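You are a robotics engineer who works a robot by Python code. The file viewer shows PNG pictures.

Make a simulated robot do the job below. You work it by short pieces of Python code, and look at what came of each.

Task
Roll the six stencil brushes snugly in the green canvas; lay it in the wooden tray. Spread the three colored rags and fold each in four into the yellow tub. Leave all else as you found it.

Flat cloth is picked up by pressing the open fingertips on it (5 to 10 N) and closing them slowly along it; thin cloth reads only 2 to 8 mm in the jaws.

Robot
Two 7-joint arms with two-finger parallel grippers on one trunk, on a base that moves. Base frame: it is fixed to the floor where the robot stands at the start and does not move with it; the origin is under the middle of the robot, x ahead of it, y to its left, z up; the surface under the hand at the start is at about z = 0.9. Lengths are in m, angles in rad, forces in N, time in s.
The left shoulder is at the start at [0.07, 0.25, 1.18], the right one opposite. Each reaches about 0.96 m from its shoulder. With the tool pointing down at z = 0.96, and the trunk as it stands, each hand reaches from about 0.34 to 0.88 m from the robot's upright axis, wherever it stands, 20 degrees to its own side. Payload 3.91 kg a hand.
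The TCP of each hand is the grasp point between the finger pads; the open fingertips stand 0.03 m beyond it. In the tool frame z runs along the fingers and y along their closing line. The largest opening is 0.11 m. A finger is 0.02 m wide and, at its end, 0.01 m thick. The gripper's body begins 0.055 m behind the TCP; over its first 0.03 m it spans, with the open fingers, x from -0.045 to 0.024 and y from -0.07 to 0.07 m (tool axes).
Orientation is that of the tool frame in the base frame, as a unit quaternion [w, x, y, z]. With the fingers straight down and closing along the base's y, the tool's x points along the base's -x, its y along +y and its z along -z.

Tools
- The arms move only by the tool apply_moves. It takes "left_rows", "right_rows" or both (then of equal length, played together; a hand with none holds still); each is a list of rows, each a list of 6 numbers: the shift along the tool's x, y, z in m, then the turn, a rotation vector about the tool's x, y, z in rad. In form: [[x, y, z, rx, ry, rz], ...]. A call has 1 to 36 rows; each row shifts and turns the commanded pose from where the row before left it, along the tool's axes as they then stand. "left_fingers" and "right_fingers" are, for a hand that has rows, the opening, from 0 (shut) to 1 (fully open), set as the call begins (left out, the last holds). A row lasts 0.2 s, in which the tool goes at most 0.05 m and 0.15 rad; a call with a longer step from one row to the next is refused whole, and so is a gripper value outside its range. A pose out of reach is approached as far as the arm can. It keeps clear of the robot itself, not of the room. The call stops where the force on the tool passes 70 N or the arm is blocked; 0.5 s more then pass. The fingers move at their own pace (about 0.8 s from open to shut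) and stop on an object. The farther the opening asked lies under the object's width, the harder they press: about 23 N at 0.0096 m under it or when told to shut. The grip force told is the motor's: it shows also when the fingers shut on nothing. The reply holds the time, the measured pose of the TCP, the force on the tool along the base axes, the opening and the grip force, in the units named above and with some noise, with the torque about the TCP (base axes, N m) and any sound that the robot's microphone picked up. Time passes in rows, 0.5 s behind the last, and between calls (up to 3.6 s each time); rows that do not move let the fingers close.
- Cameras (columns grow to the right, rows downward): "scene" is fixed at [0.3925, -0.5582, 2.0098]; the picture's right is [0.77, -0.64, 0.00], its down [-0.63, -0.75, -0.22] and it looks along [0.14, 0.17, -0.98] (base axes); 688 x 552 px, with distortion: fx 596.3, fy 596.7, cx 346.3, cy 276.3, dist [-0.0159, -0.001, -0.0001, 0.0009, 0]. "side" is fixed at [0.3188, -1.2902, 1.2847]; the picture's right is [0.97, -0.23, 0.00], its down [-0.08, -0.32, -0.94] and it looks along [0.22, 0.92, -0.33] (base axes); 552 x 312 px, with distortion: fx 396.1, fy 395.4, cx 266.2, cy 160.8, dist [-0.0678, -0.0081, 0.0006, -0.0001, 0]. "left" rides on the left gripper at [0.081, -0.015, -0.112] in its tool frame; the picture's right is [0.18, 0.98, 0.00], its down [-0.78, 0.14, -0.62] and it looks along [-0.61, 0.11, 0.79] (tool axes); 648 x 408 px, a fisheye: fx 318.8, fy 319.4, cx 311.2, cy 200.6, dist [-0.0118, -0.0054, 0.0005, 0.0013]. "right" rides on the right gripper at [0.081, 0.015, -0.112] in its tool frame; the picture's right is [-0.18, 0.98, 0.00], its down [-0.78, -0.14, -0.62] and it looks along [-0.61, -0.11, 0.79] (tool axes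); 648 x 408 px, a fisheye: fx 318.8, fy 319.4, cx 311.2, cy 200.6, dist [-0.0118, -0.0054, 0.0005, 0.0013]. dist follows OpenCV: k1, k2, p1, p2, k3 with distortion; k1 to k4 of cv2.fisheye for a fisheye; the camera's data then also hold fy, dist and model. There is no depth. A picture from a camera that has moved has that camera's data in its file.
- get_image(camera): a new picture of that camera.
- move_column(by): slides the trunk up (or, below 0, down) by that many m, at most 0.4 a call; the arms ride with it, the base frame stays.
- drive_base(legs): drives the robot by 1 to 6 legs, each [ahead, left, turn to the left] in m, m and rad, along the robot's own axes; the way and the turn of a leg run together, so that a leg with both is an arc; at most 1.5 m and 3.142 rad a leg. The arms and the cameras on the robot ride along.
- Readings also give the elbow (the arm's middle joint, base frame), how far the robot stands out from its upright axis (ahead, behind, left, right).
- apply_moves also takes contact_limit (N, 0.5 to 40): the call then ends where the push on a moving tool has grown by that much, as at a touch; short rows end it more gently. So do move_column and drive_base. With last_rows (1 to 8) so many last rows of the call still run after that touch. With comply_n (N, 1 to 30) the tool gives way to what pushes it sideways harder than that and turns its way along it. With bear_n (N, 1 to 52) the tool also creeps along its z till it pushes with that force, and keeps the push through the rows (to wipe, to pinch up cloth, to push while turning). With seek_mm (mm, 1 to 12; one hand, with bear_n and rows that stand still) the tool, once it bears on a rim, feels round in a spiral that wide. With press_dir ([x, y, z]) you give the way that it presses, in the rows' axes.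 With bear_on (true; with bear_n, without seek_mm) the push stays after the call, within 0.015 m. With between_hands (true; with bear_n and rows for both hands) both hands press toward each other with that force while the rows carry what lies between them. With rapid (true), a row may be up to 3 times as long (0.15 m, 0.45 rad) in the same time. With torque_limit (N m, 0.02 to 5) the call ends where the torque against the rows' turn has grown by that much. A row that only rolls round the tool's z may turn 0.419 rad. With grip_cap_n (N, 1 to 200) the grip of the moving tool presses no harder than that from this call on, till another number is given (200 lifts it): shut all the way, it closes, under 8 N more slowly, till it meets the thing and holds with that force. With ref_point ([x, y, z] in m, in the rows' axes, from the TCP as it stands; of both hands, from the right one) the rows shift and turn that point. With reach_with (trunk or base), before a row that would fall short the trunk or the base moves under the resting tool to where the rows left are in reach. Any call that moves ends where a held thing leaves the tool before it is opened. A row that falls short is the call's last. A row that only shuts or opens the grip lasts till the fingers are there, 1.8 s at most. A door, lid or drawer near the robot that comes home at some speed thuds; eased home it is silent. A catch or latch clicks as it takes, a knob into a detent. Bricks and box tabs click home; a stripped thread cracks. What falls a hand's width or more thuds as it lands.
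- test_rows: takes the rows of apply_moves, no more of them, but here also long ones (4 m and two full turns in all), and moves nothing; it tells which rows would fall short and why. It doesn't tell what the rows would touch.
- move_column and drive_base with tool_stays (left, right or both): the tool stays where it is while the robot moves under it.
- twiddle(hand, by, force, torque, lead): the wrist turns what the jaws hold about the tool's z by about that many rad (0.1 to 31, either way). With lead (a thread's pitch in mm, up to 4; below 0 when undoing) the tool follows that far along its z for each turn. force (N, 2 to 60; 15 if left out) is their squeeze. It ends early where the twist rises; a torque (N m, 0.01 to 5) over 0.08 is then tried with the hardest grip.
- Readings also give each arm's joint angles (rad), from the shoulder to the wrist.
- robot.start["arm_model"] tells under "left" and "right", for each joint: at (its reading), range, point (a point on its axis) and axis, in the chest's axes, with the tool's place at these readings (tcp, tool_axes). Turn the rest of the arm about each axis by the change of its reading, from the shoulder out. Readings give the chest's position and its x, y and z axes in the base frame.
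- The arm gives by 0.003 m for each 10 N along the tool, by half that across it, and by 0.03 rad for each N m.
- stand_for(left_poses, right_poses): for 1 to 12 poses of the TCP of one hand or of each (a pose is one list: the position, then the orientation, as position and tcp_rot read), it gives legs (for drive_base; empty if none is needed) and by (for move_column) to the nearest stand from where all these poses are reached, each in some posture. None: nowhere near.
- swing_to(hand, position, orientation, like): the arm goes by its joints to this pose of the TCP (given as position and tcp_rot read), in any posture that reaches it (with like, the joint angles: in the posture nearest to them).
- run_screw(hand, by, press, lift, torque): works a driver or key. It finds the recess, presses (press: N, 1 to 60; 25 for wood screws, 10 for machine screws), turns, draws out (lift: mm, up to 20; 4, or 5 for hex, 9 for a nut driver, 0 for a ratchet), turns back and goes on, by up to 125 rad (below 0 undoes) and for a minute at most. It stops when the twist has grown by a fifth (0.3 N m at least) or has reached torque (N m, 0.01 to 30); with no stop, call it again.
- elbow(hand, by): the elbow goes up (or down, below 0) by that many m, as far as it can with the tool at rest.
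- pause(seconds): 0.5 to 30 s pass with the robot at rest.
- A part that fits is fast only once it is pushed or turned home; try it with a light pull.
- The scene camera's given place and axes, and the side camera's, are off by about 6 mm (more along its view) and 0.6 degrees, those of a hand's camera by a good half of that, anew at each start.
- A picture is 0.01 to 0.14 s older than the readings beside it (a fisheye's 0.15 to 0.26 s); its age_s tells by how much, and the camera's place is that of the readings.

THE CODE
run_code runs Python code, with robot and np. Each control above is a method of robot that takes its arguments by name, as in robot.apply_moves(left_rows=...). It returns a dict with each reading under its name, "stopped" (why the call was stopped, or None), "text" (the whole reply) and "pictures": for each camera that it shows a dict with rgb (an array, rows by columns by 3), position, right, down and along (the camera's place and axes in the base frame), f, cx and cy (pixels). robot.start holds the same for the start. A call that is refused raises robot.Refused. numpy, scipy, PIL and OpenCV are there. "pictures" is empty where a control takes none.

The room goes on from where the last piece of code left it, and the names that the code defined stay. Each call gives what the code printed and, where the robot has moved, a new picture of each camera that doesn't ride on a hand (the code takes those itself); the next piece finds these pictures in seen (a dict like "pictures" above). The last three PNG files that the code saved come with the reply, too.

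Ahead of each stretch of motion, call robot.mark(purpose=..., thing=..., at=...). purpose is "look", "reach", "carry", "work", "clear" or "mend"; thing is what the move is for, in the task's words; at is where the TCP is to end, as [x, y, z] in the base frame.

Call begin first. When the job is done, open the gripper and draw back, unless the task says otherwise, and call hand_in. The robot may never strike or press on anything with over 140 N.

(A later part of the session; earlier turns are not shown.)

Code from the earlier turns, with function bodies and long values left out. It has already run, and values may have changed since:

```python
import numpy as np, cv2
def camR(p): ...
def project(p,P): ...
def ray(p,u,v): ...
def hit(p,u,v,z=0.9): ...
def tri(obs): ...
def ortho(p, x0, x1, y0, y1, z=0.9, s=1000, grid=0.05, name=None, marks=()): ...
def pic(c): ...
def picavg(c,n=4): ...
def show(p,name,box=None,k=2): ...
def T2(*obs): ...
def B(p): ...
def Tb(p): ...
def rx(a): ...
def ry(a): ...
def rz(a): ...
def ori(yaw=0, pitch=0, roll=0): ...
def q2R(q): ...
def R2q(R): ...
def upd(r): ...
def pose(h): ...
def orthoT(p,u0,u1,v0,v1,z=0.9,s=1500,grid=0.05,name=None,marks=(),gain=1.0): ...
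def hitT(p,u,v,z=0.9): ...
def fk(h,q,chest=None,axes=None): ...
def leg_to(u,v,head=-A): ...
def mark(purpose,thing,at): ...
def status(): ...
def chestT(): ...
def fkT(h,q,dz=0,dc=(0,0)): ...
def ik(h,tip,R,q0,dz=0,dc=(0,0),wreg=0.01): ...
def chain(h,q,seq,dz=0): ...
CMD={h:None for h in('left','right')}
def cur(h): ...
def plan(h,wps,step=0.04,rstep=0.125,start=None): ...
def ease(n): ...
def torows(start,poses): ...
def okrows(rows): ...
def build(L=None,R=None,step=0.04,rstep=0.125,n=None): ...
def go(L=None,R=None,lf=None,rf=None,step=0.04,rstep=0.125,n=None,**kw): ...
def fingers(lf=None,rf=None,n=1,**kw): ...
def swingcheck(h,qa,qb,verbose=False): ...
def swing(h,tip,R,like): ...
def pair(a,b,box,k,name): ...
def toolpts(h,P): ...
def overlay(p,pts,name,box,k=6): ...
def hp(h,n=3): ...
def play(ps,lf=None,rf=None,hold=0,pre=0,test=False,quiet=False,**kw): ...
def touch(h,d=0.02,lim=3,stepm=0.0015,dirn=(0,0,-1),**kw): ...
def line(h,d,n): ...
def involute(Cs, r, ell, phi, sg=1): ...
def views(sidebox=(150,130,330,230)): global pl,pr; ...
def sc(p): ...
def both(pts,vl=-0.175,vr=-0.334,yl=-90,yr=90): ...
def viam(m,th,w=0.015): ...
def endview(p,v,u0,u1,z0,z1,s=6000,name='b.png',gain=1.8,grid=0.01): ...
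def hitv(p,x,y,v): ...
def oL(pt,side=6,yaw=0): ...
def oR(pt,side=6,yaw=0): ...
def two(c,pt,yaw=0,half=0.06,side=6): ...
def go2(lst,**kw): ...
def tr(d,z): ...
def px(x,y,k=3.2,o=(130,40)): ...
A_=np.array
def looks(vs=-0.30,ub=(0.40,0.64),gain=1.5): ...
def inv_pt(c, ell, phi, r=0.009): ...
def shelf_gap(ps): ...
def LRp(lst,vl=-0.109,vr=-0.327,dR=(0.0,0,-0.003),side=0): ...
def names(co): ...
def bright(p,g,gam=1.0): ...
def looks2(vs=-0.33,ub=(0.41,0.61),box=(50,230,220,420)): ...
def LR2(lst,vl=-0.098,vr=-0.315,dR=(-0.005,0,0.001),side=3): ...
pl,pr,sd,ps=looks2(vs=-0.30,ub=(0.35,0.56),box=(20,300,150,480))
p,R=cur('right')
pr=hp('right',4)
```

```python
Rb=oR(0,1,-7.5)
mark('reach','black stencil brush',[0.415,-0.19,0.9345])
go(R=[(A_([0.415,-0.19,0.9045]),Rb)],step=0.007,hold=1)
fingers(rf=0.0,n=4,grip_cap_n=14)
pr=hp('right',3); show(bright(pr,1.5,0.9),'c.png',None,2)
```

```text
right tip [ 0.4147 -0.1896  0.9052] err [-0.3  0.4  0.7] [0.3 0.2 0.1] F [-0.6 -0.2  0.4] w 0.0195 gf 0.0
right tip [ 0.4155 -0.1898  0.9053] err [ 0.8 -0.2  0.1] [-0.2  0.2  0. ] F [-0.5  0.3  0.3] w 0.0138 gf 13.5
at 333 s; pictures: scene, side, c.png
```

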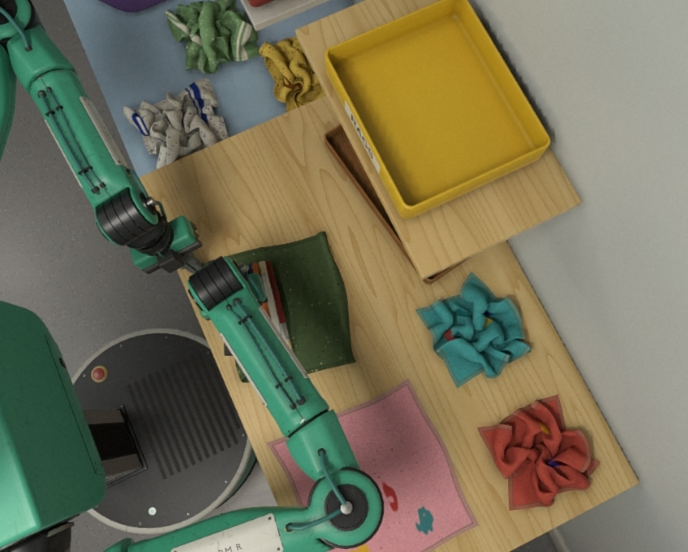

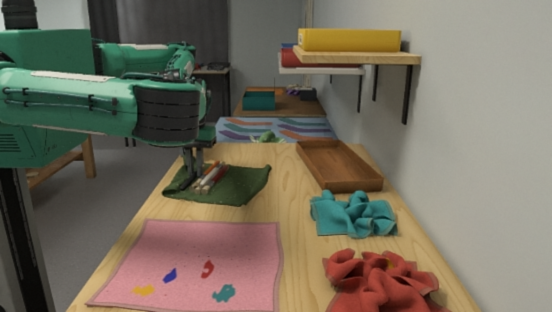

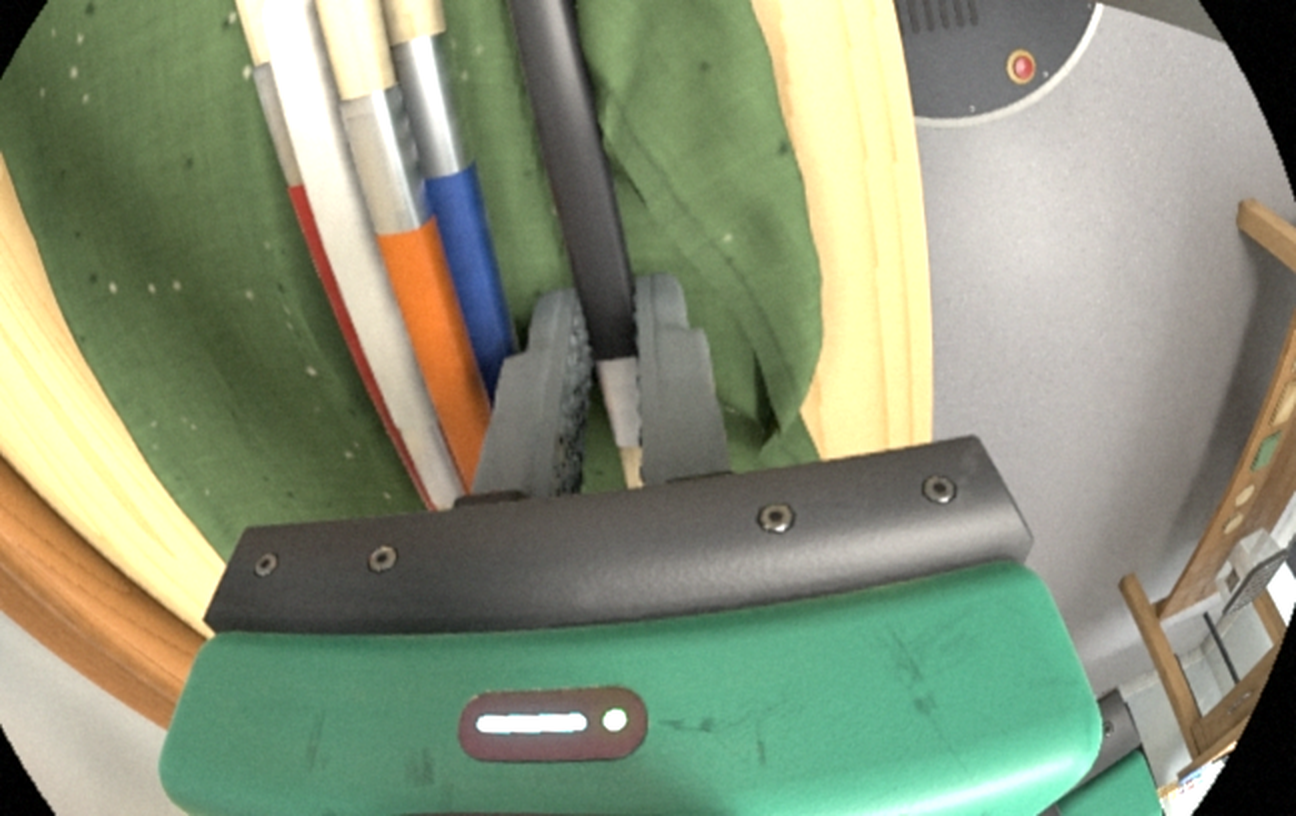

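```python
Rg=oR(0,1,-9.3)
mark('carry','black stencil brush',[0.4655,-0.192,0.962])
go(R=[(A_([0.417,-0.19,0.925]),Rb),(A_([0.428,-0.191,0.942]),oR(0,1,-8)),(A_([0.455,-0.192,0.945]),Rg),(A_([0.4655,-0.192,0.941]),Rg)],step=0.009,hold=1)
pr=hp('right',4); sd=picavg('side',6)
orthoT(pr,0.41,0.52,-0.32,-0.11,0.922,5000,0.01,'a.png',gain=1.4)
endview(sd,-0.30,0.40,0.56,0.885,0.99,s=6000,name='b.png')
show(bright(pr,1.5,0.9),'c.png',None,2)
```

```text
right tip [ 0.4654 -0.1922  0.9408] err [-0.1 -0.2 -0.2] [-0.1 -0.5 -0. ] F [-0.8  0.2  0.6] w 0.0138 gf 13.3
at 335 s; pictures: scene, side, a.png, b.png, c.png
```

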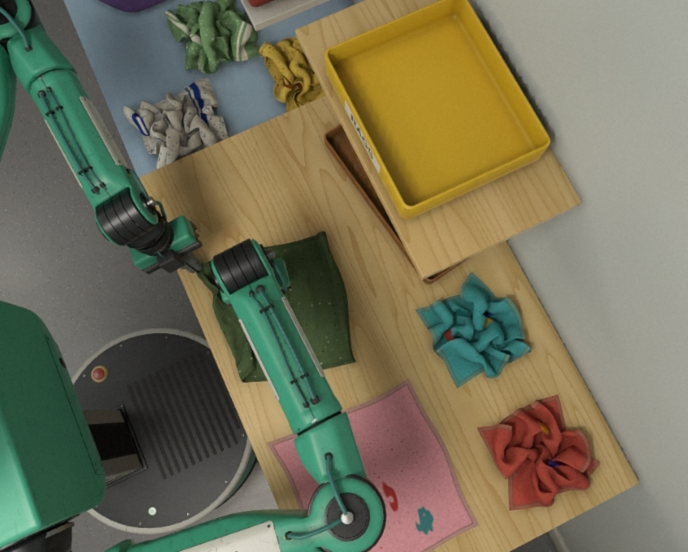

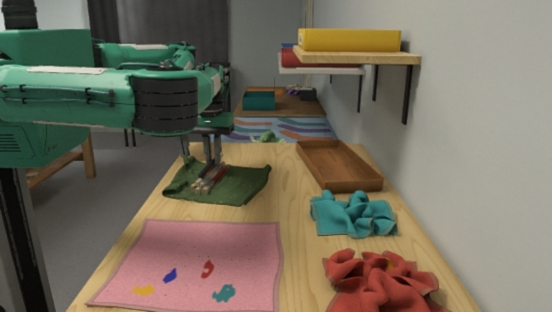

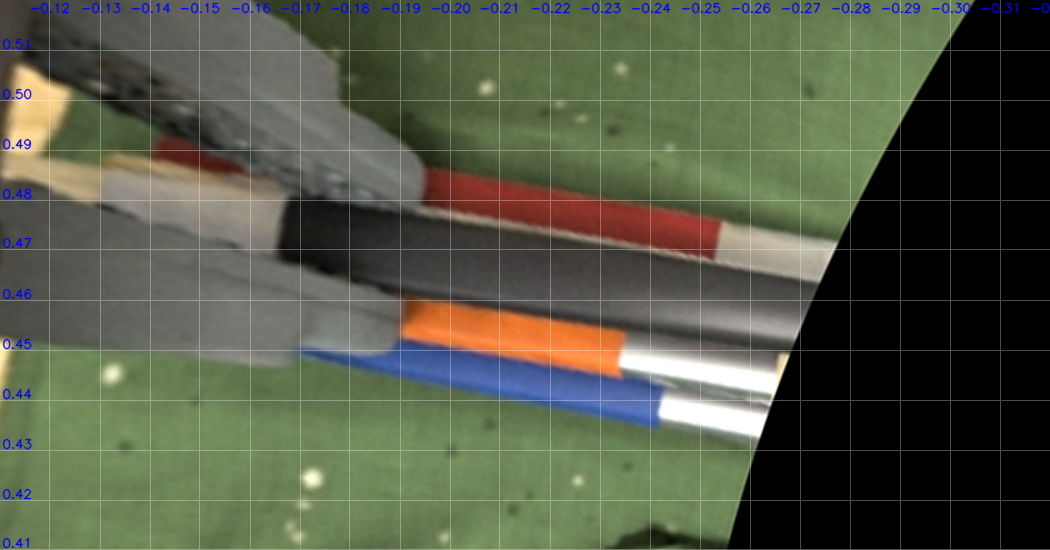

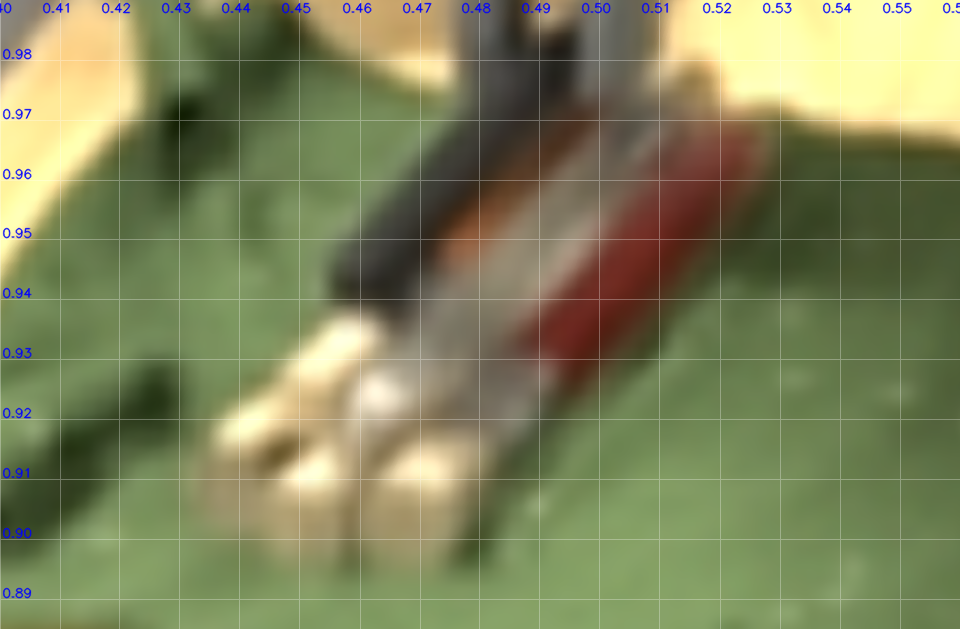

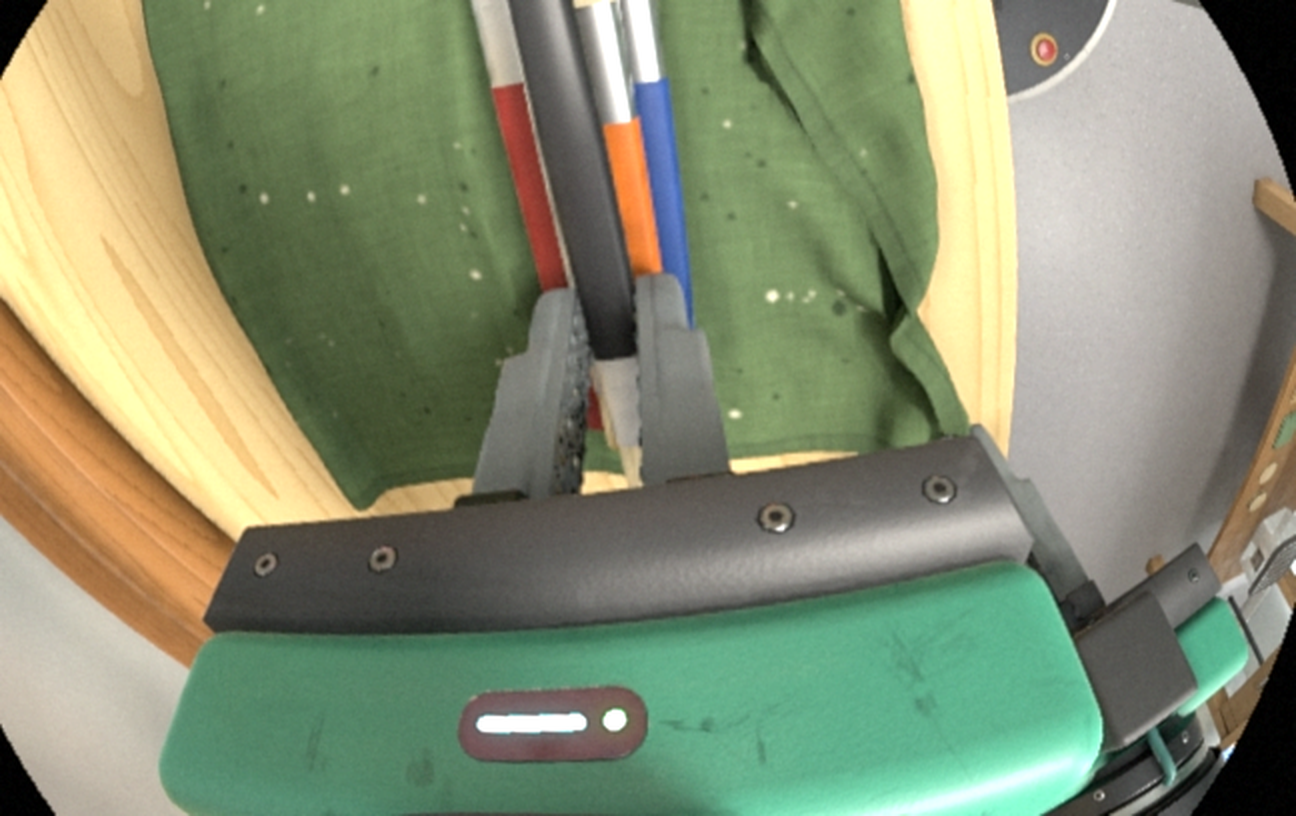

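```python
Rg=oR(0,1,-10.6)
go(R=[(A_([0.465,-0.192,0.9335]),Rg)],step=0.0025,hold=2)
fingers(rf=0.019,n=3)
pr=hp('right',4); sd=picavg('side',6)
orthoT(pr,0.41,0.52,-0.32,-0.11,0.93,5000,0.01,'a.png',gain=1.4)
endview(sd,-0.30,0.40,0.56,0.885,0.99,s=6000,name='b.png')
show(bright(pr,1.5,0.9),'c.png',None,2)
```

```text
right tip [ 0.4638 -0.192   0.9334] err [-1.2 -0.  -0.1] [-0.   0.1 -0.2] F [-0.5  0.1  0.4] w 0.0138 gf 13.7
right tip [ 0.4644 -0.1923  0.9336] err [ 0.5 -0.3  0.2] [-0.1  0.1  0. ] F [-0.7  0.   0.5] w 0.0189 gf 0.0
at 337 s; pictures: scene, side, a.png, b.png, c.png
```

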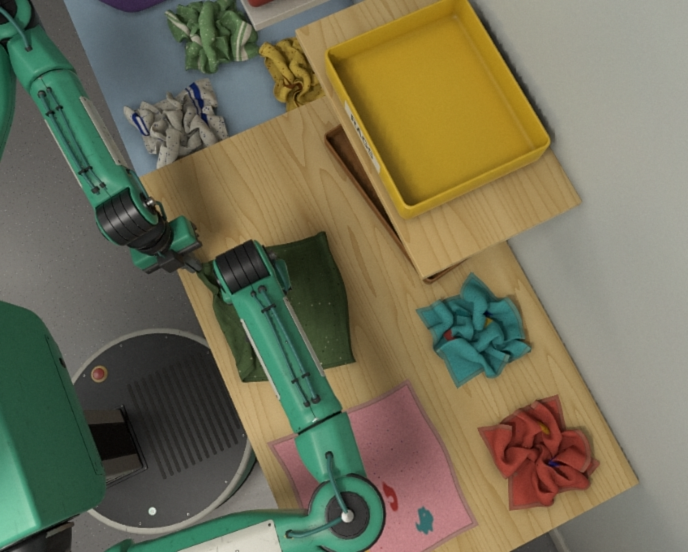

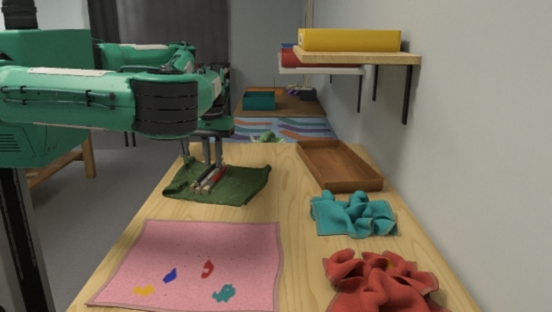

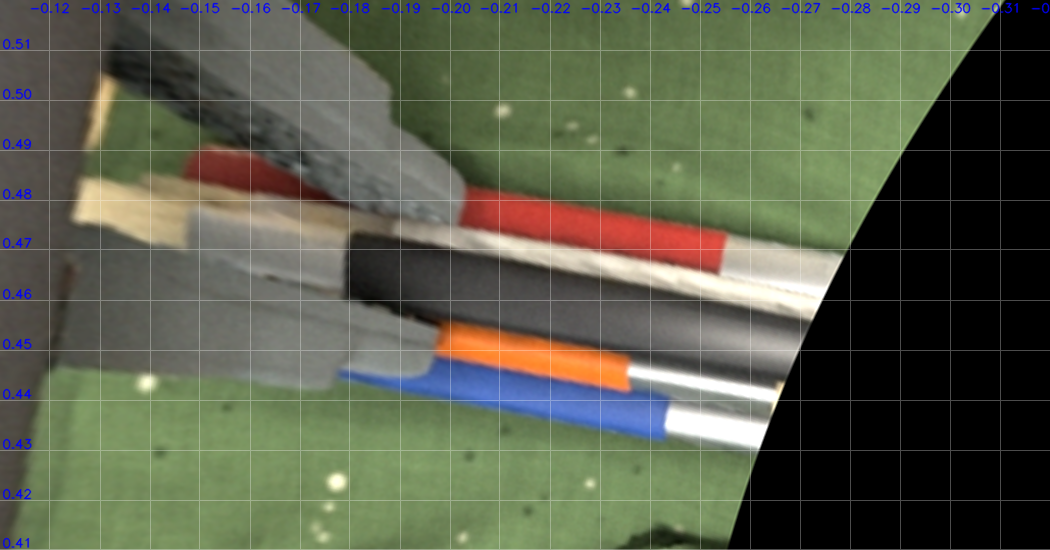

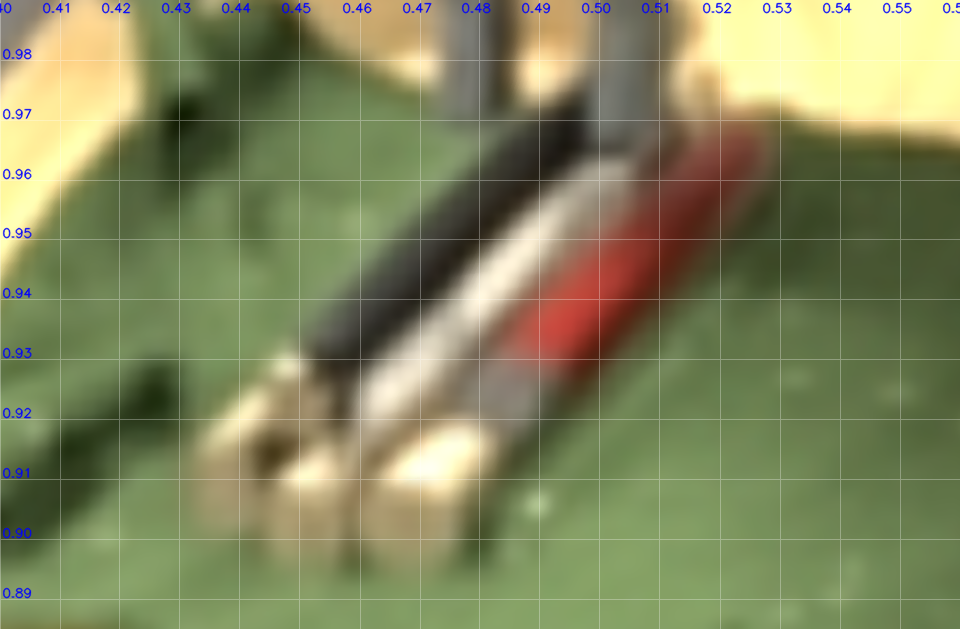

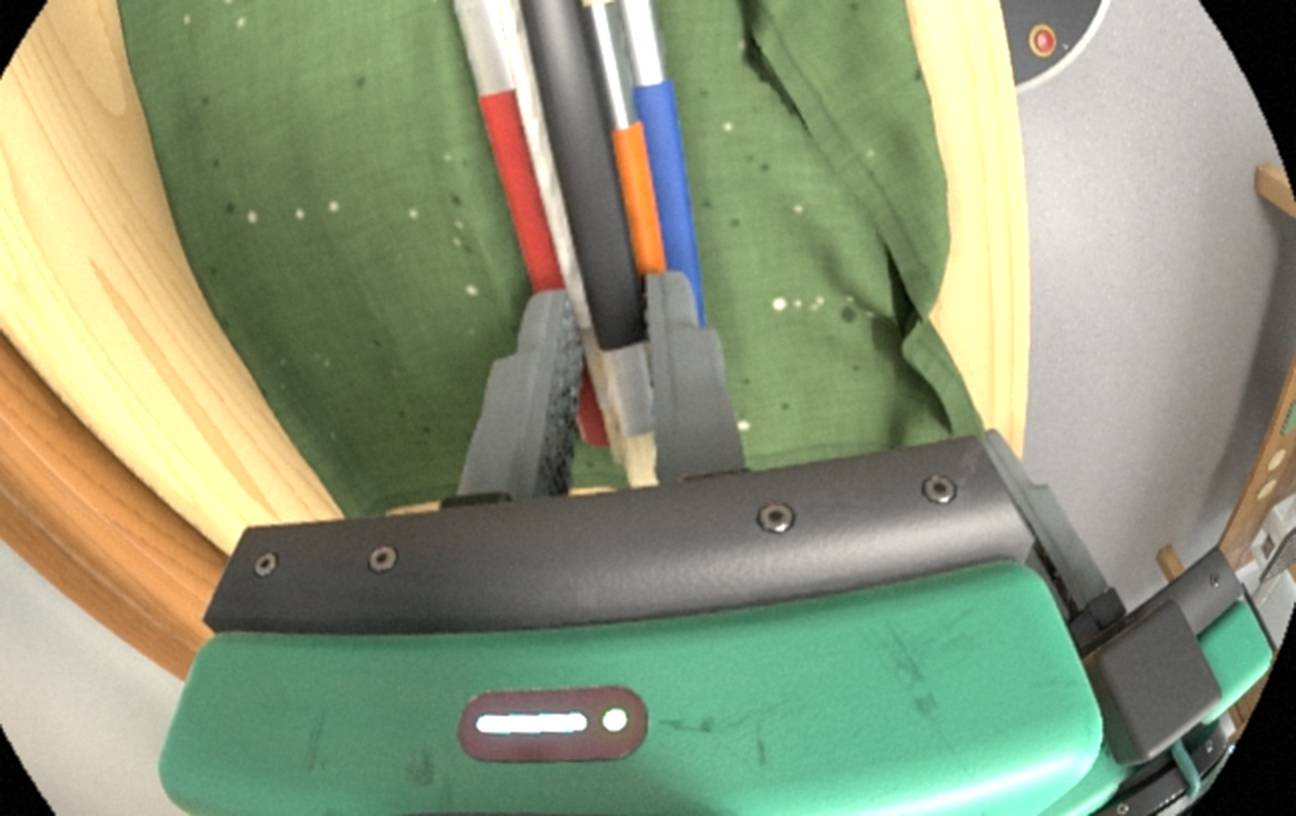

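```python
mark('reach','green canvas',[0.385,-0.295,0.985])
p,R=cur('right')
go(R=[(p+[0,0,0.02],R),(A_([0.44,-0.23,0.968]),oR(0,1,-10)),(A_([0.395,-0.285,0.962]),oR(0,2,-10))],step=0.02,hold=1)
pr=hp('right',4); sd=picavg('side',6); pl=hp('left',4)
orthoT(pr,0.33,0.52,-0.39,-0.11,0.908,4500,0.01,'a.png',gain=1.5)
endview(sd,-0.31,0.34,0.52,0.885,0.99,s=6000,name='b.png')
show(bright(pr,1.5,0.9),'c.png',None,2)
```

```text
right tip [ 0.3955 -0.2859  0.962 ] err [ 0.5 -0.9  0. ] [0.2 0.  0.2] F [-0.5  0.1  0.4] w 0.0189 gf 0.0
at 339 s; pictures: scene, side, a.png, b.png, c.png
```

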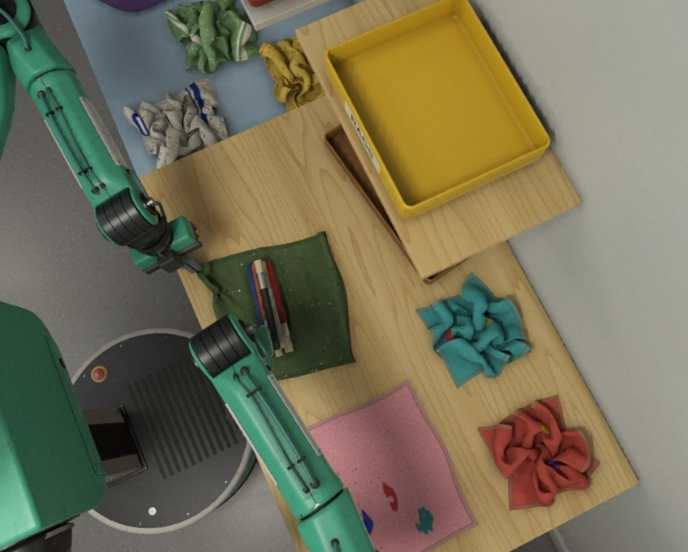

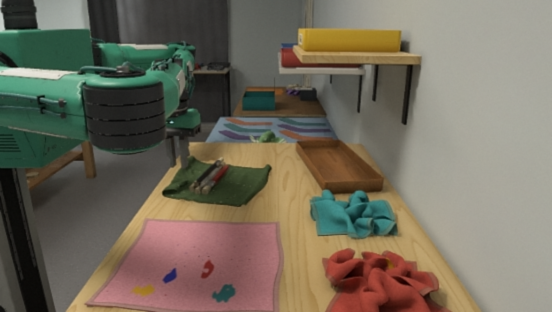

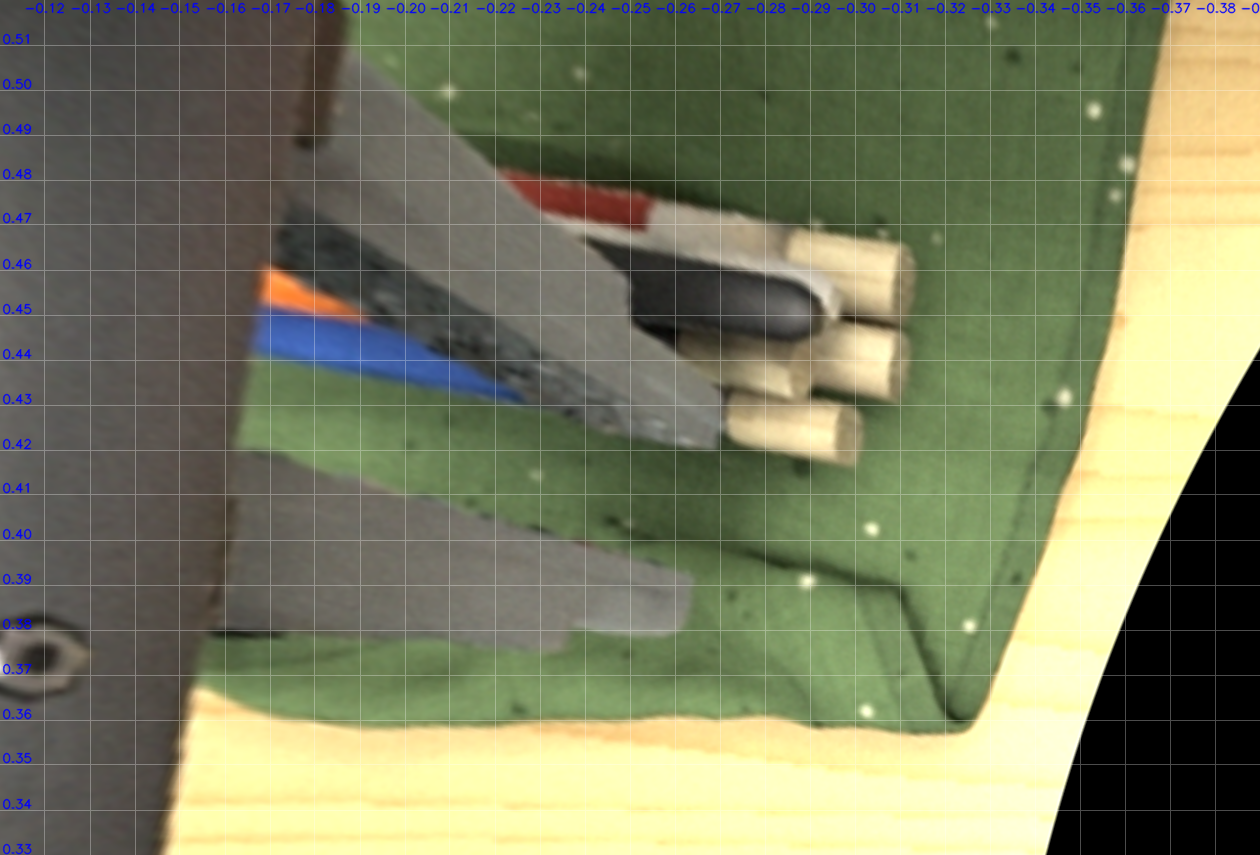

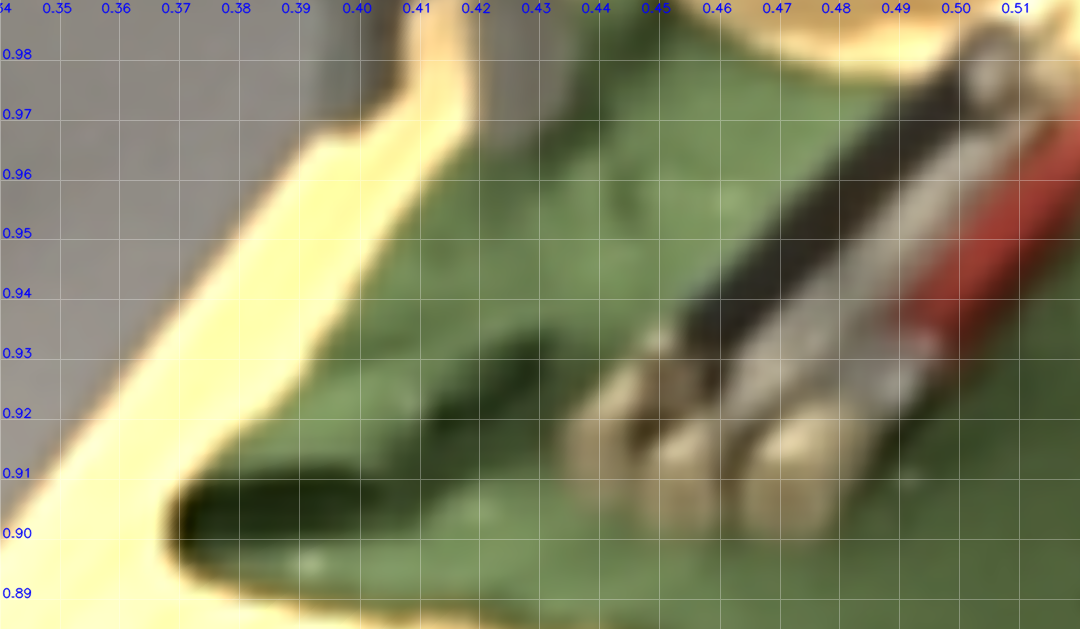

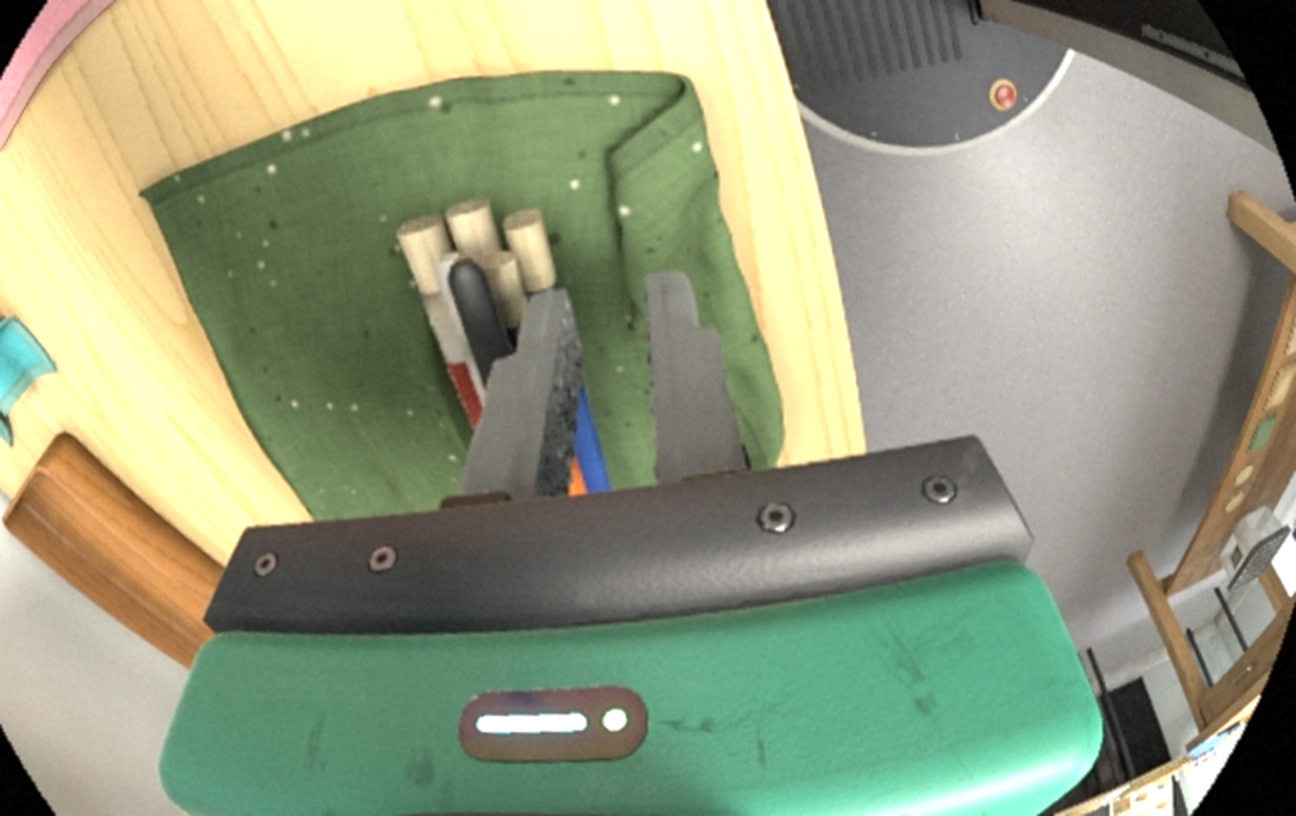

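```python
status()
# triangulate the hem edge: hand camera ray against side camera ray
def tri(p1,x1,p2,x2):
    o1=Tb(p1['position']);o2=Tb(p2['position'])
    d1=np.array(x1)-o1;d1/=np.linalg.norm(d1);d2=np.array(x2)-o2;d2/=np.linalg.norm(d2)
    t=np.linalg.lstsq(np.stack([d1,-d2],1),o2-o1,rcond=None)[0]
    return (o1+d1*t[0]).round(4),(o2+d2*t[1]).round(4)
print(tri(pr,[0.389,-0.310,0.908],sd,[0.404-0.012,-0.31,0.909+0.002]))
print(tri(pr,[0.403,-0.245,0.908],sd,[0.432-0.012,-0.31,0.932+0.002]))
Rs=oR(38,0,-12)
go(R=[(A_([0.392,-0.299,0.945]),Rs),(A_([0.386,-0.300,0.929]),Rs)],step=0.012,test=True)
```

```text
left tip [ 0.3709 -0.0877  0.9246] z [ 0.18 -0.24 -0.95] y [ 0.98 -0.    0.18] F [-0.  -0.2  0.2] w 0.0022 gf 13.8 elb [0.27 0.33 1.18] q [ 1.55  1.04 -1.75  2.52  1.23 -1.21 -0.07]
right tip [ 0.3955 -0.2859  0.962 ] z [ 0.01  0.04 -1.  ] y [-0.99  0.17  0.  ] F [-0.5  0.1  0.4] w 0.0189 gf 0.0 elb [ 0.43 -0.66  1.18] q [ 1.55  0.45 -1.56  2.18  1.54 -1.55  0.33]
base [-0.009 -0.258] 0.0 chest z 1.1861 t 339.2 stopped None
(array([ 0.3888, -0.3106,  0.91  ]), array([ 0.3918, -0.3094,  0.9108]))
(array([ 0.4032, -0.2443,  0.9068]), array([ 0.4037, -0.244 ,  0.9071]))
every row is in reach
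at 339 s; pictures: scene, side
```

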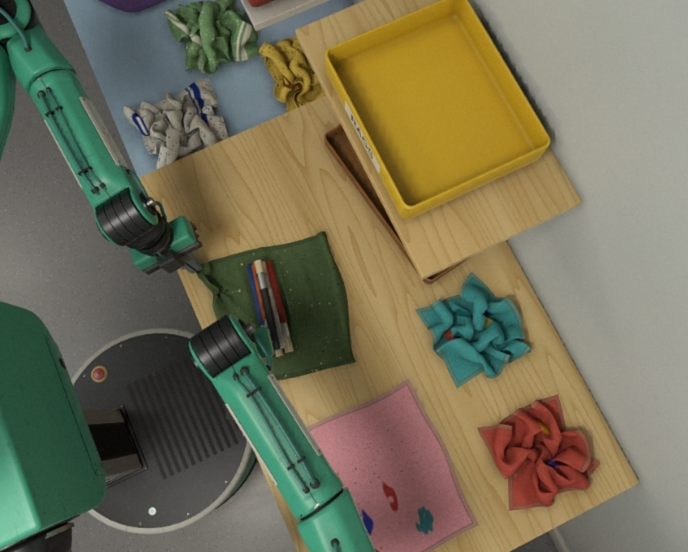

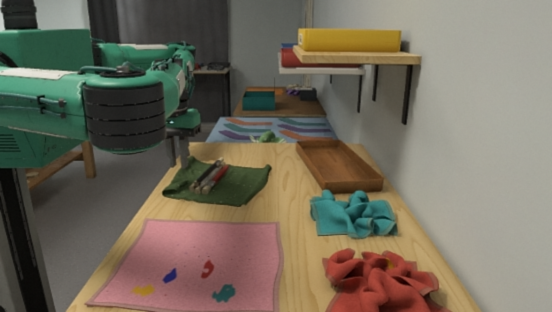

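```python
Rs=oR(30,0,-12)
mark('reach','green canvas',[0.398,-0.303,0.941])
CMD['right']=None
go(R=[(A_([0.390,-0.297,0.945]),oR(18,1,-11)),(A_([0.3845,-0.300,0.928]),Rs),(A_([0.3835,-0.300,0.921]),Rs)],rf=0.03,step=0.012,hold=1)
r=touch('right',0.010,1.5,0.001)
pr=hp('right',4); sd=picavg('side',6)
endview(sd,-0.31,0.34,0.52,0.885,0.99,s=6000,name='b.png')
show(bright(pr,1.5,0.9),'c.png',(200,40,440,260),4)
```

```text
right tip [ 0.3827 -0.2991  0.9215] err [-0.8  0.9  0.5] [-0.1  0.5 -0.3] F [-0.2  0.8  0.8] w 0.0298 gf 0.1
right tip [ 0.383  -0.2991  0.9147] err [0.3 0.  3.1] [-0.1 -0.3  0. ] F [0.1 0.9 2. ] w 0.0298 gf 0.0
STOP: stopped in row 8 (right hand): the force on the tool changed by as much as was asked; the commanded pose now lies on the row's line, as far along as the tool got ["stopped in row 8 (right hand): the force on the tool changed by as much as was asked; the commanded pose now lies on the row's line, as far along as the tool got"]
at 343 s; pictures: scene, side, b.png, c.png
```

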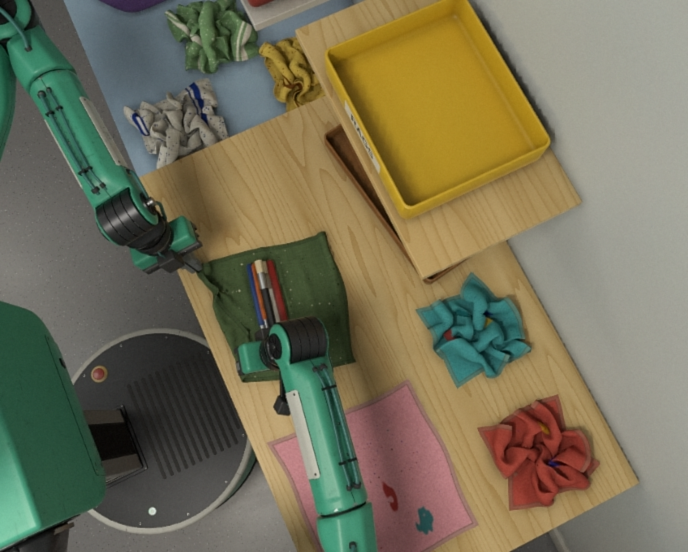

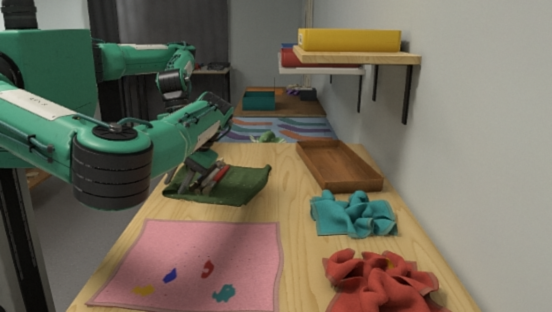

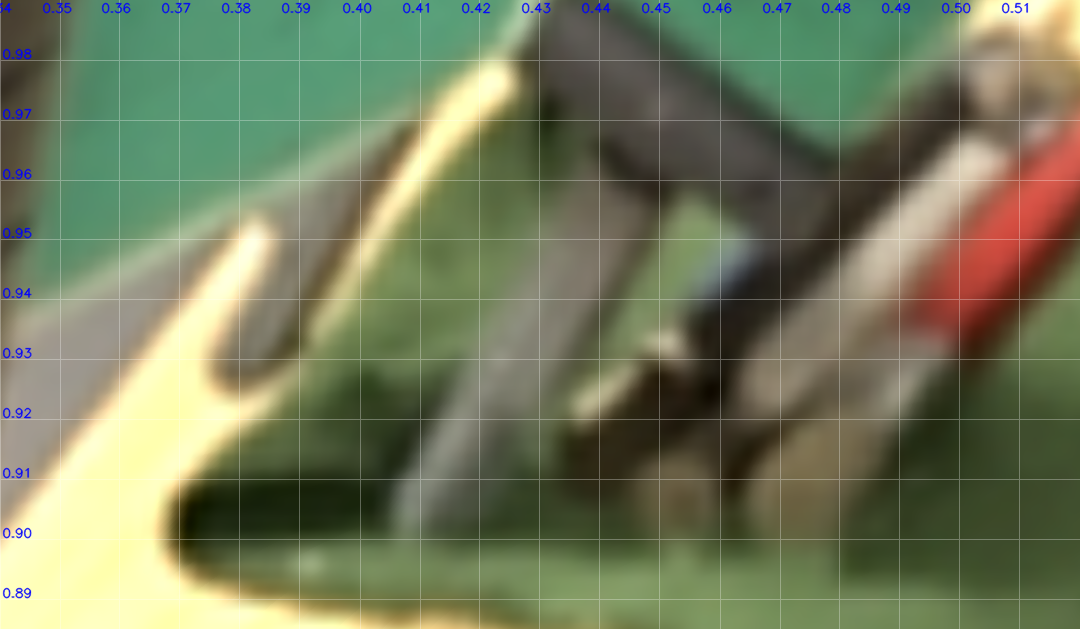

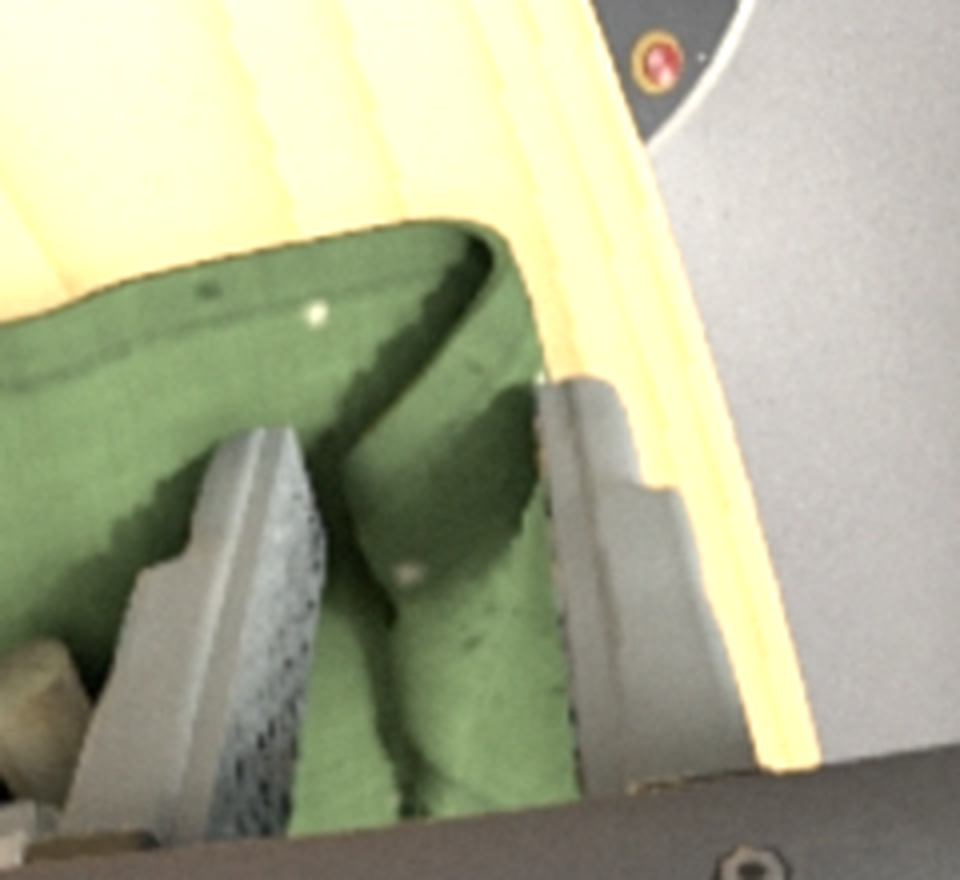

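```python
CMD['right']=None
n12=A_([np.cos(np.radians(-12)),np.sin(np.radians(-12)),0]); t12=A_([-n12[1],n12[0],0])
p0=A_([0.383,-0.2991,0.9161])
go(R=[(p0,Rs),(p0+t12*0.003-n12*0.004,Rs),(p0+t12*0.003-n12*0.011,Rs),(p0+t12*0.003-n12*0.016+[0,0,0.002],Rs)],step=0.003,hold=1)
pr=hp('right',4); sd=picavg('side',6)
endview(sd,-0.31,0.34,0.52,0.885,0.99,s=6000,name='b.png')
show(bright(pr,1.5,0.9),'c.png',(200,40,440,260),4)
```

```text
right tip [ 0.3677 -0.293   0.9177] err [-0.3 -0.1 -0.4] [0.2 0.1 0.2] F [-0.4  0.8  0.8] w 0.0298 gf 0.1
at 345 s; pictures: scene, side, b.png, c.png
```

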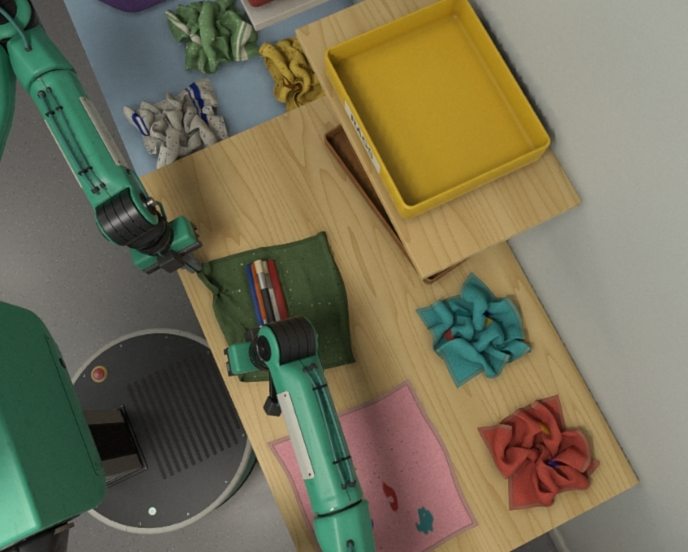

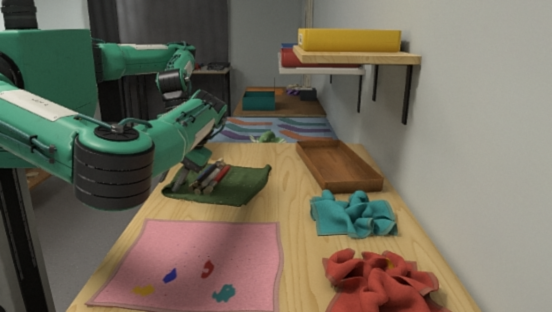

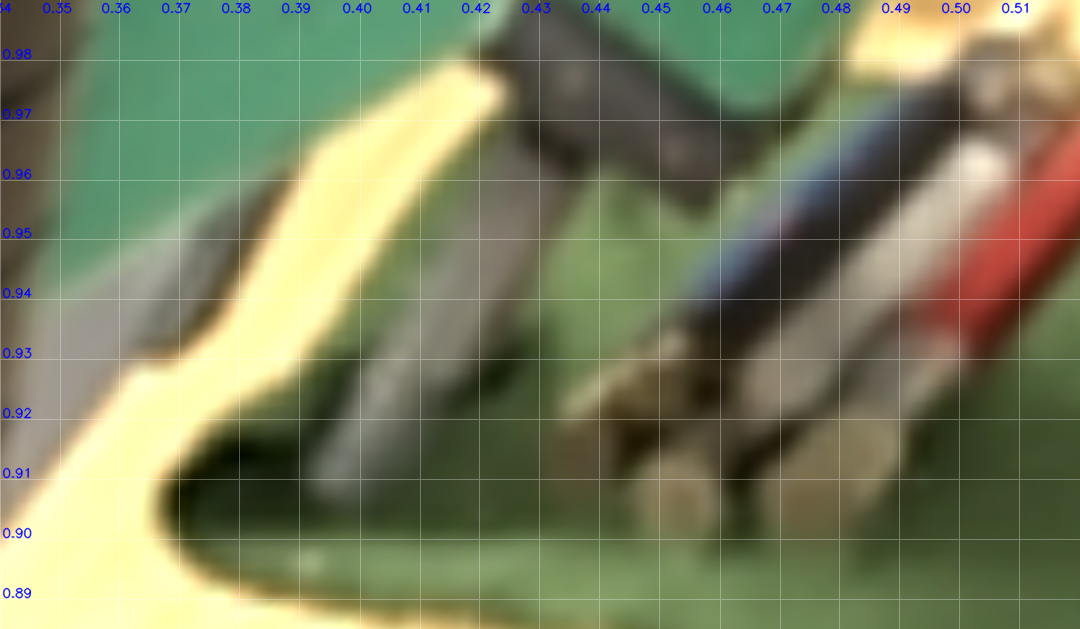

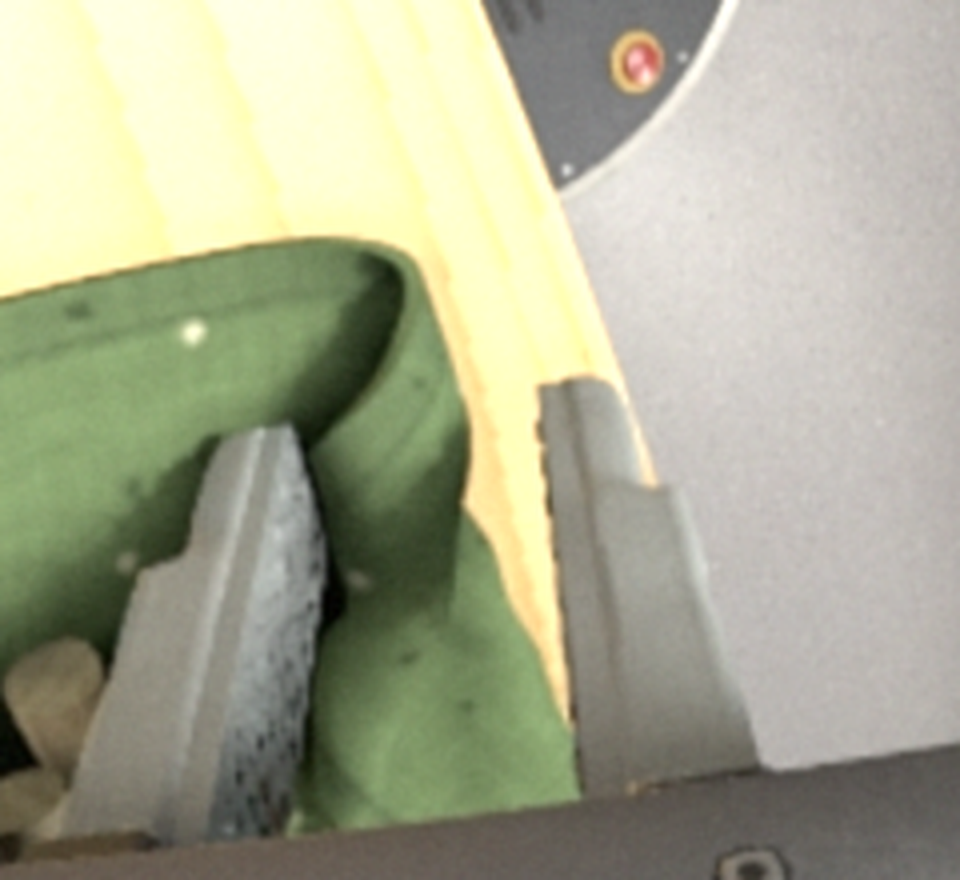

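```python
pl=hp('left',5); ps=sc(picavg('scene',4))
orthoT(ps,0.34,0.56,-0.36,-0.06,0.915,4000,0.02,'a.png',gain=1.7)
show(bright(pl,1.6,0.9),'b.png',(260,60,560,300),4)
show(bright(pr,1.8,0.8),'c.png',(60,40,440,300),3)
```

```text
at 345 s; pictures: a.png, b.png, c.png
```

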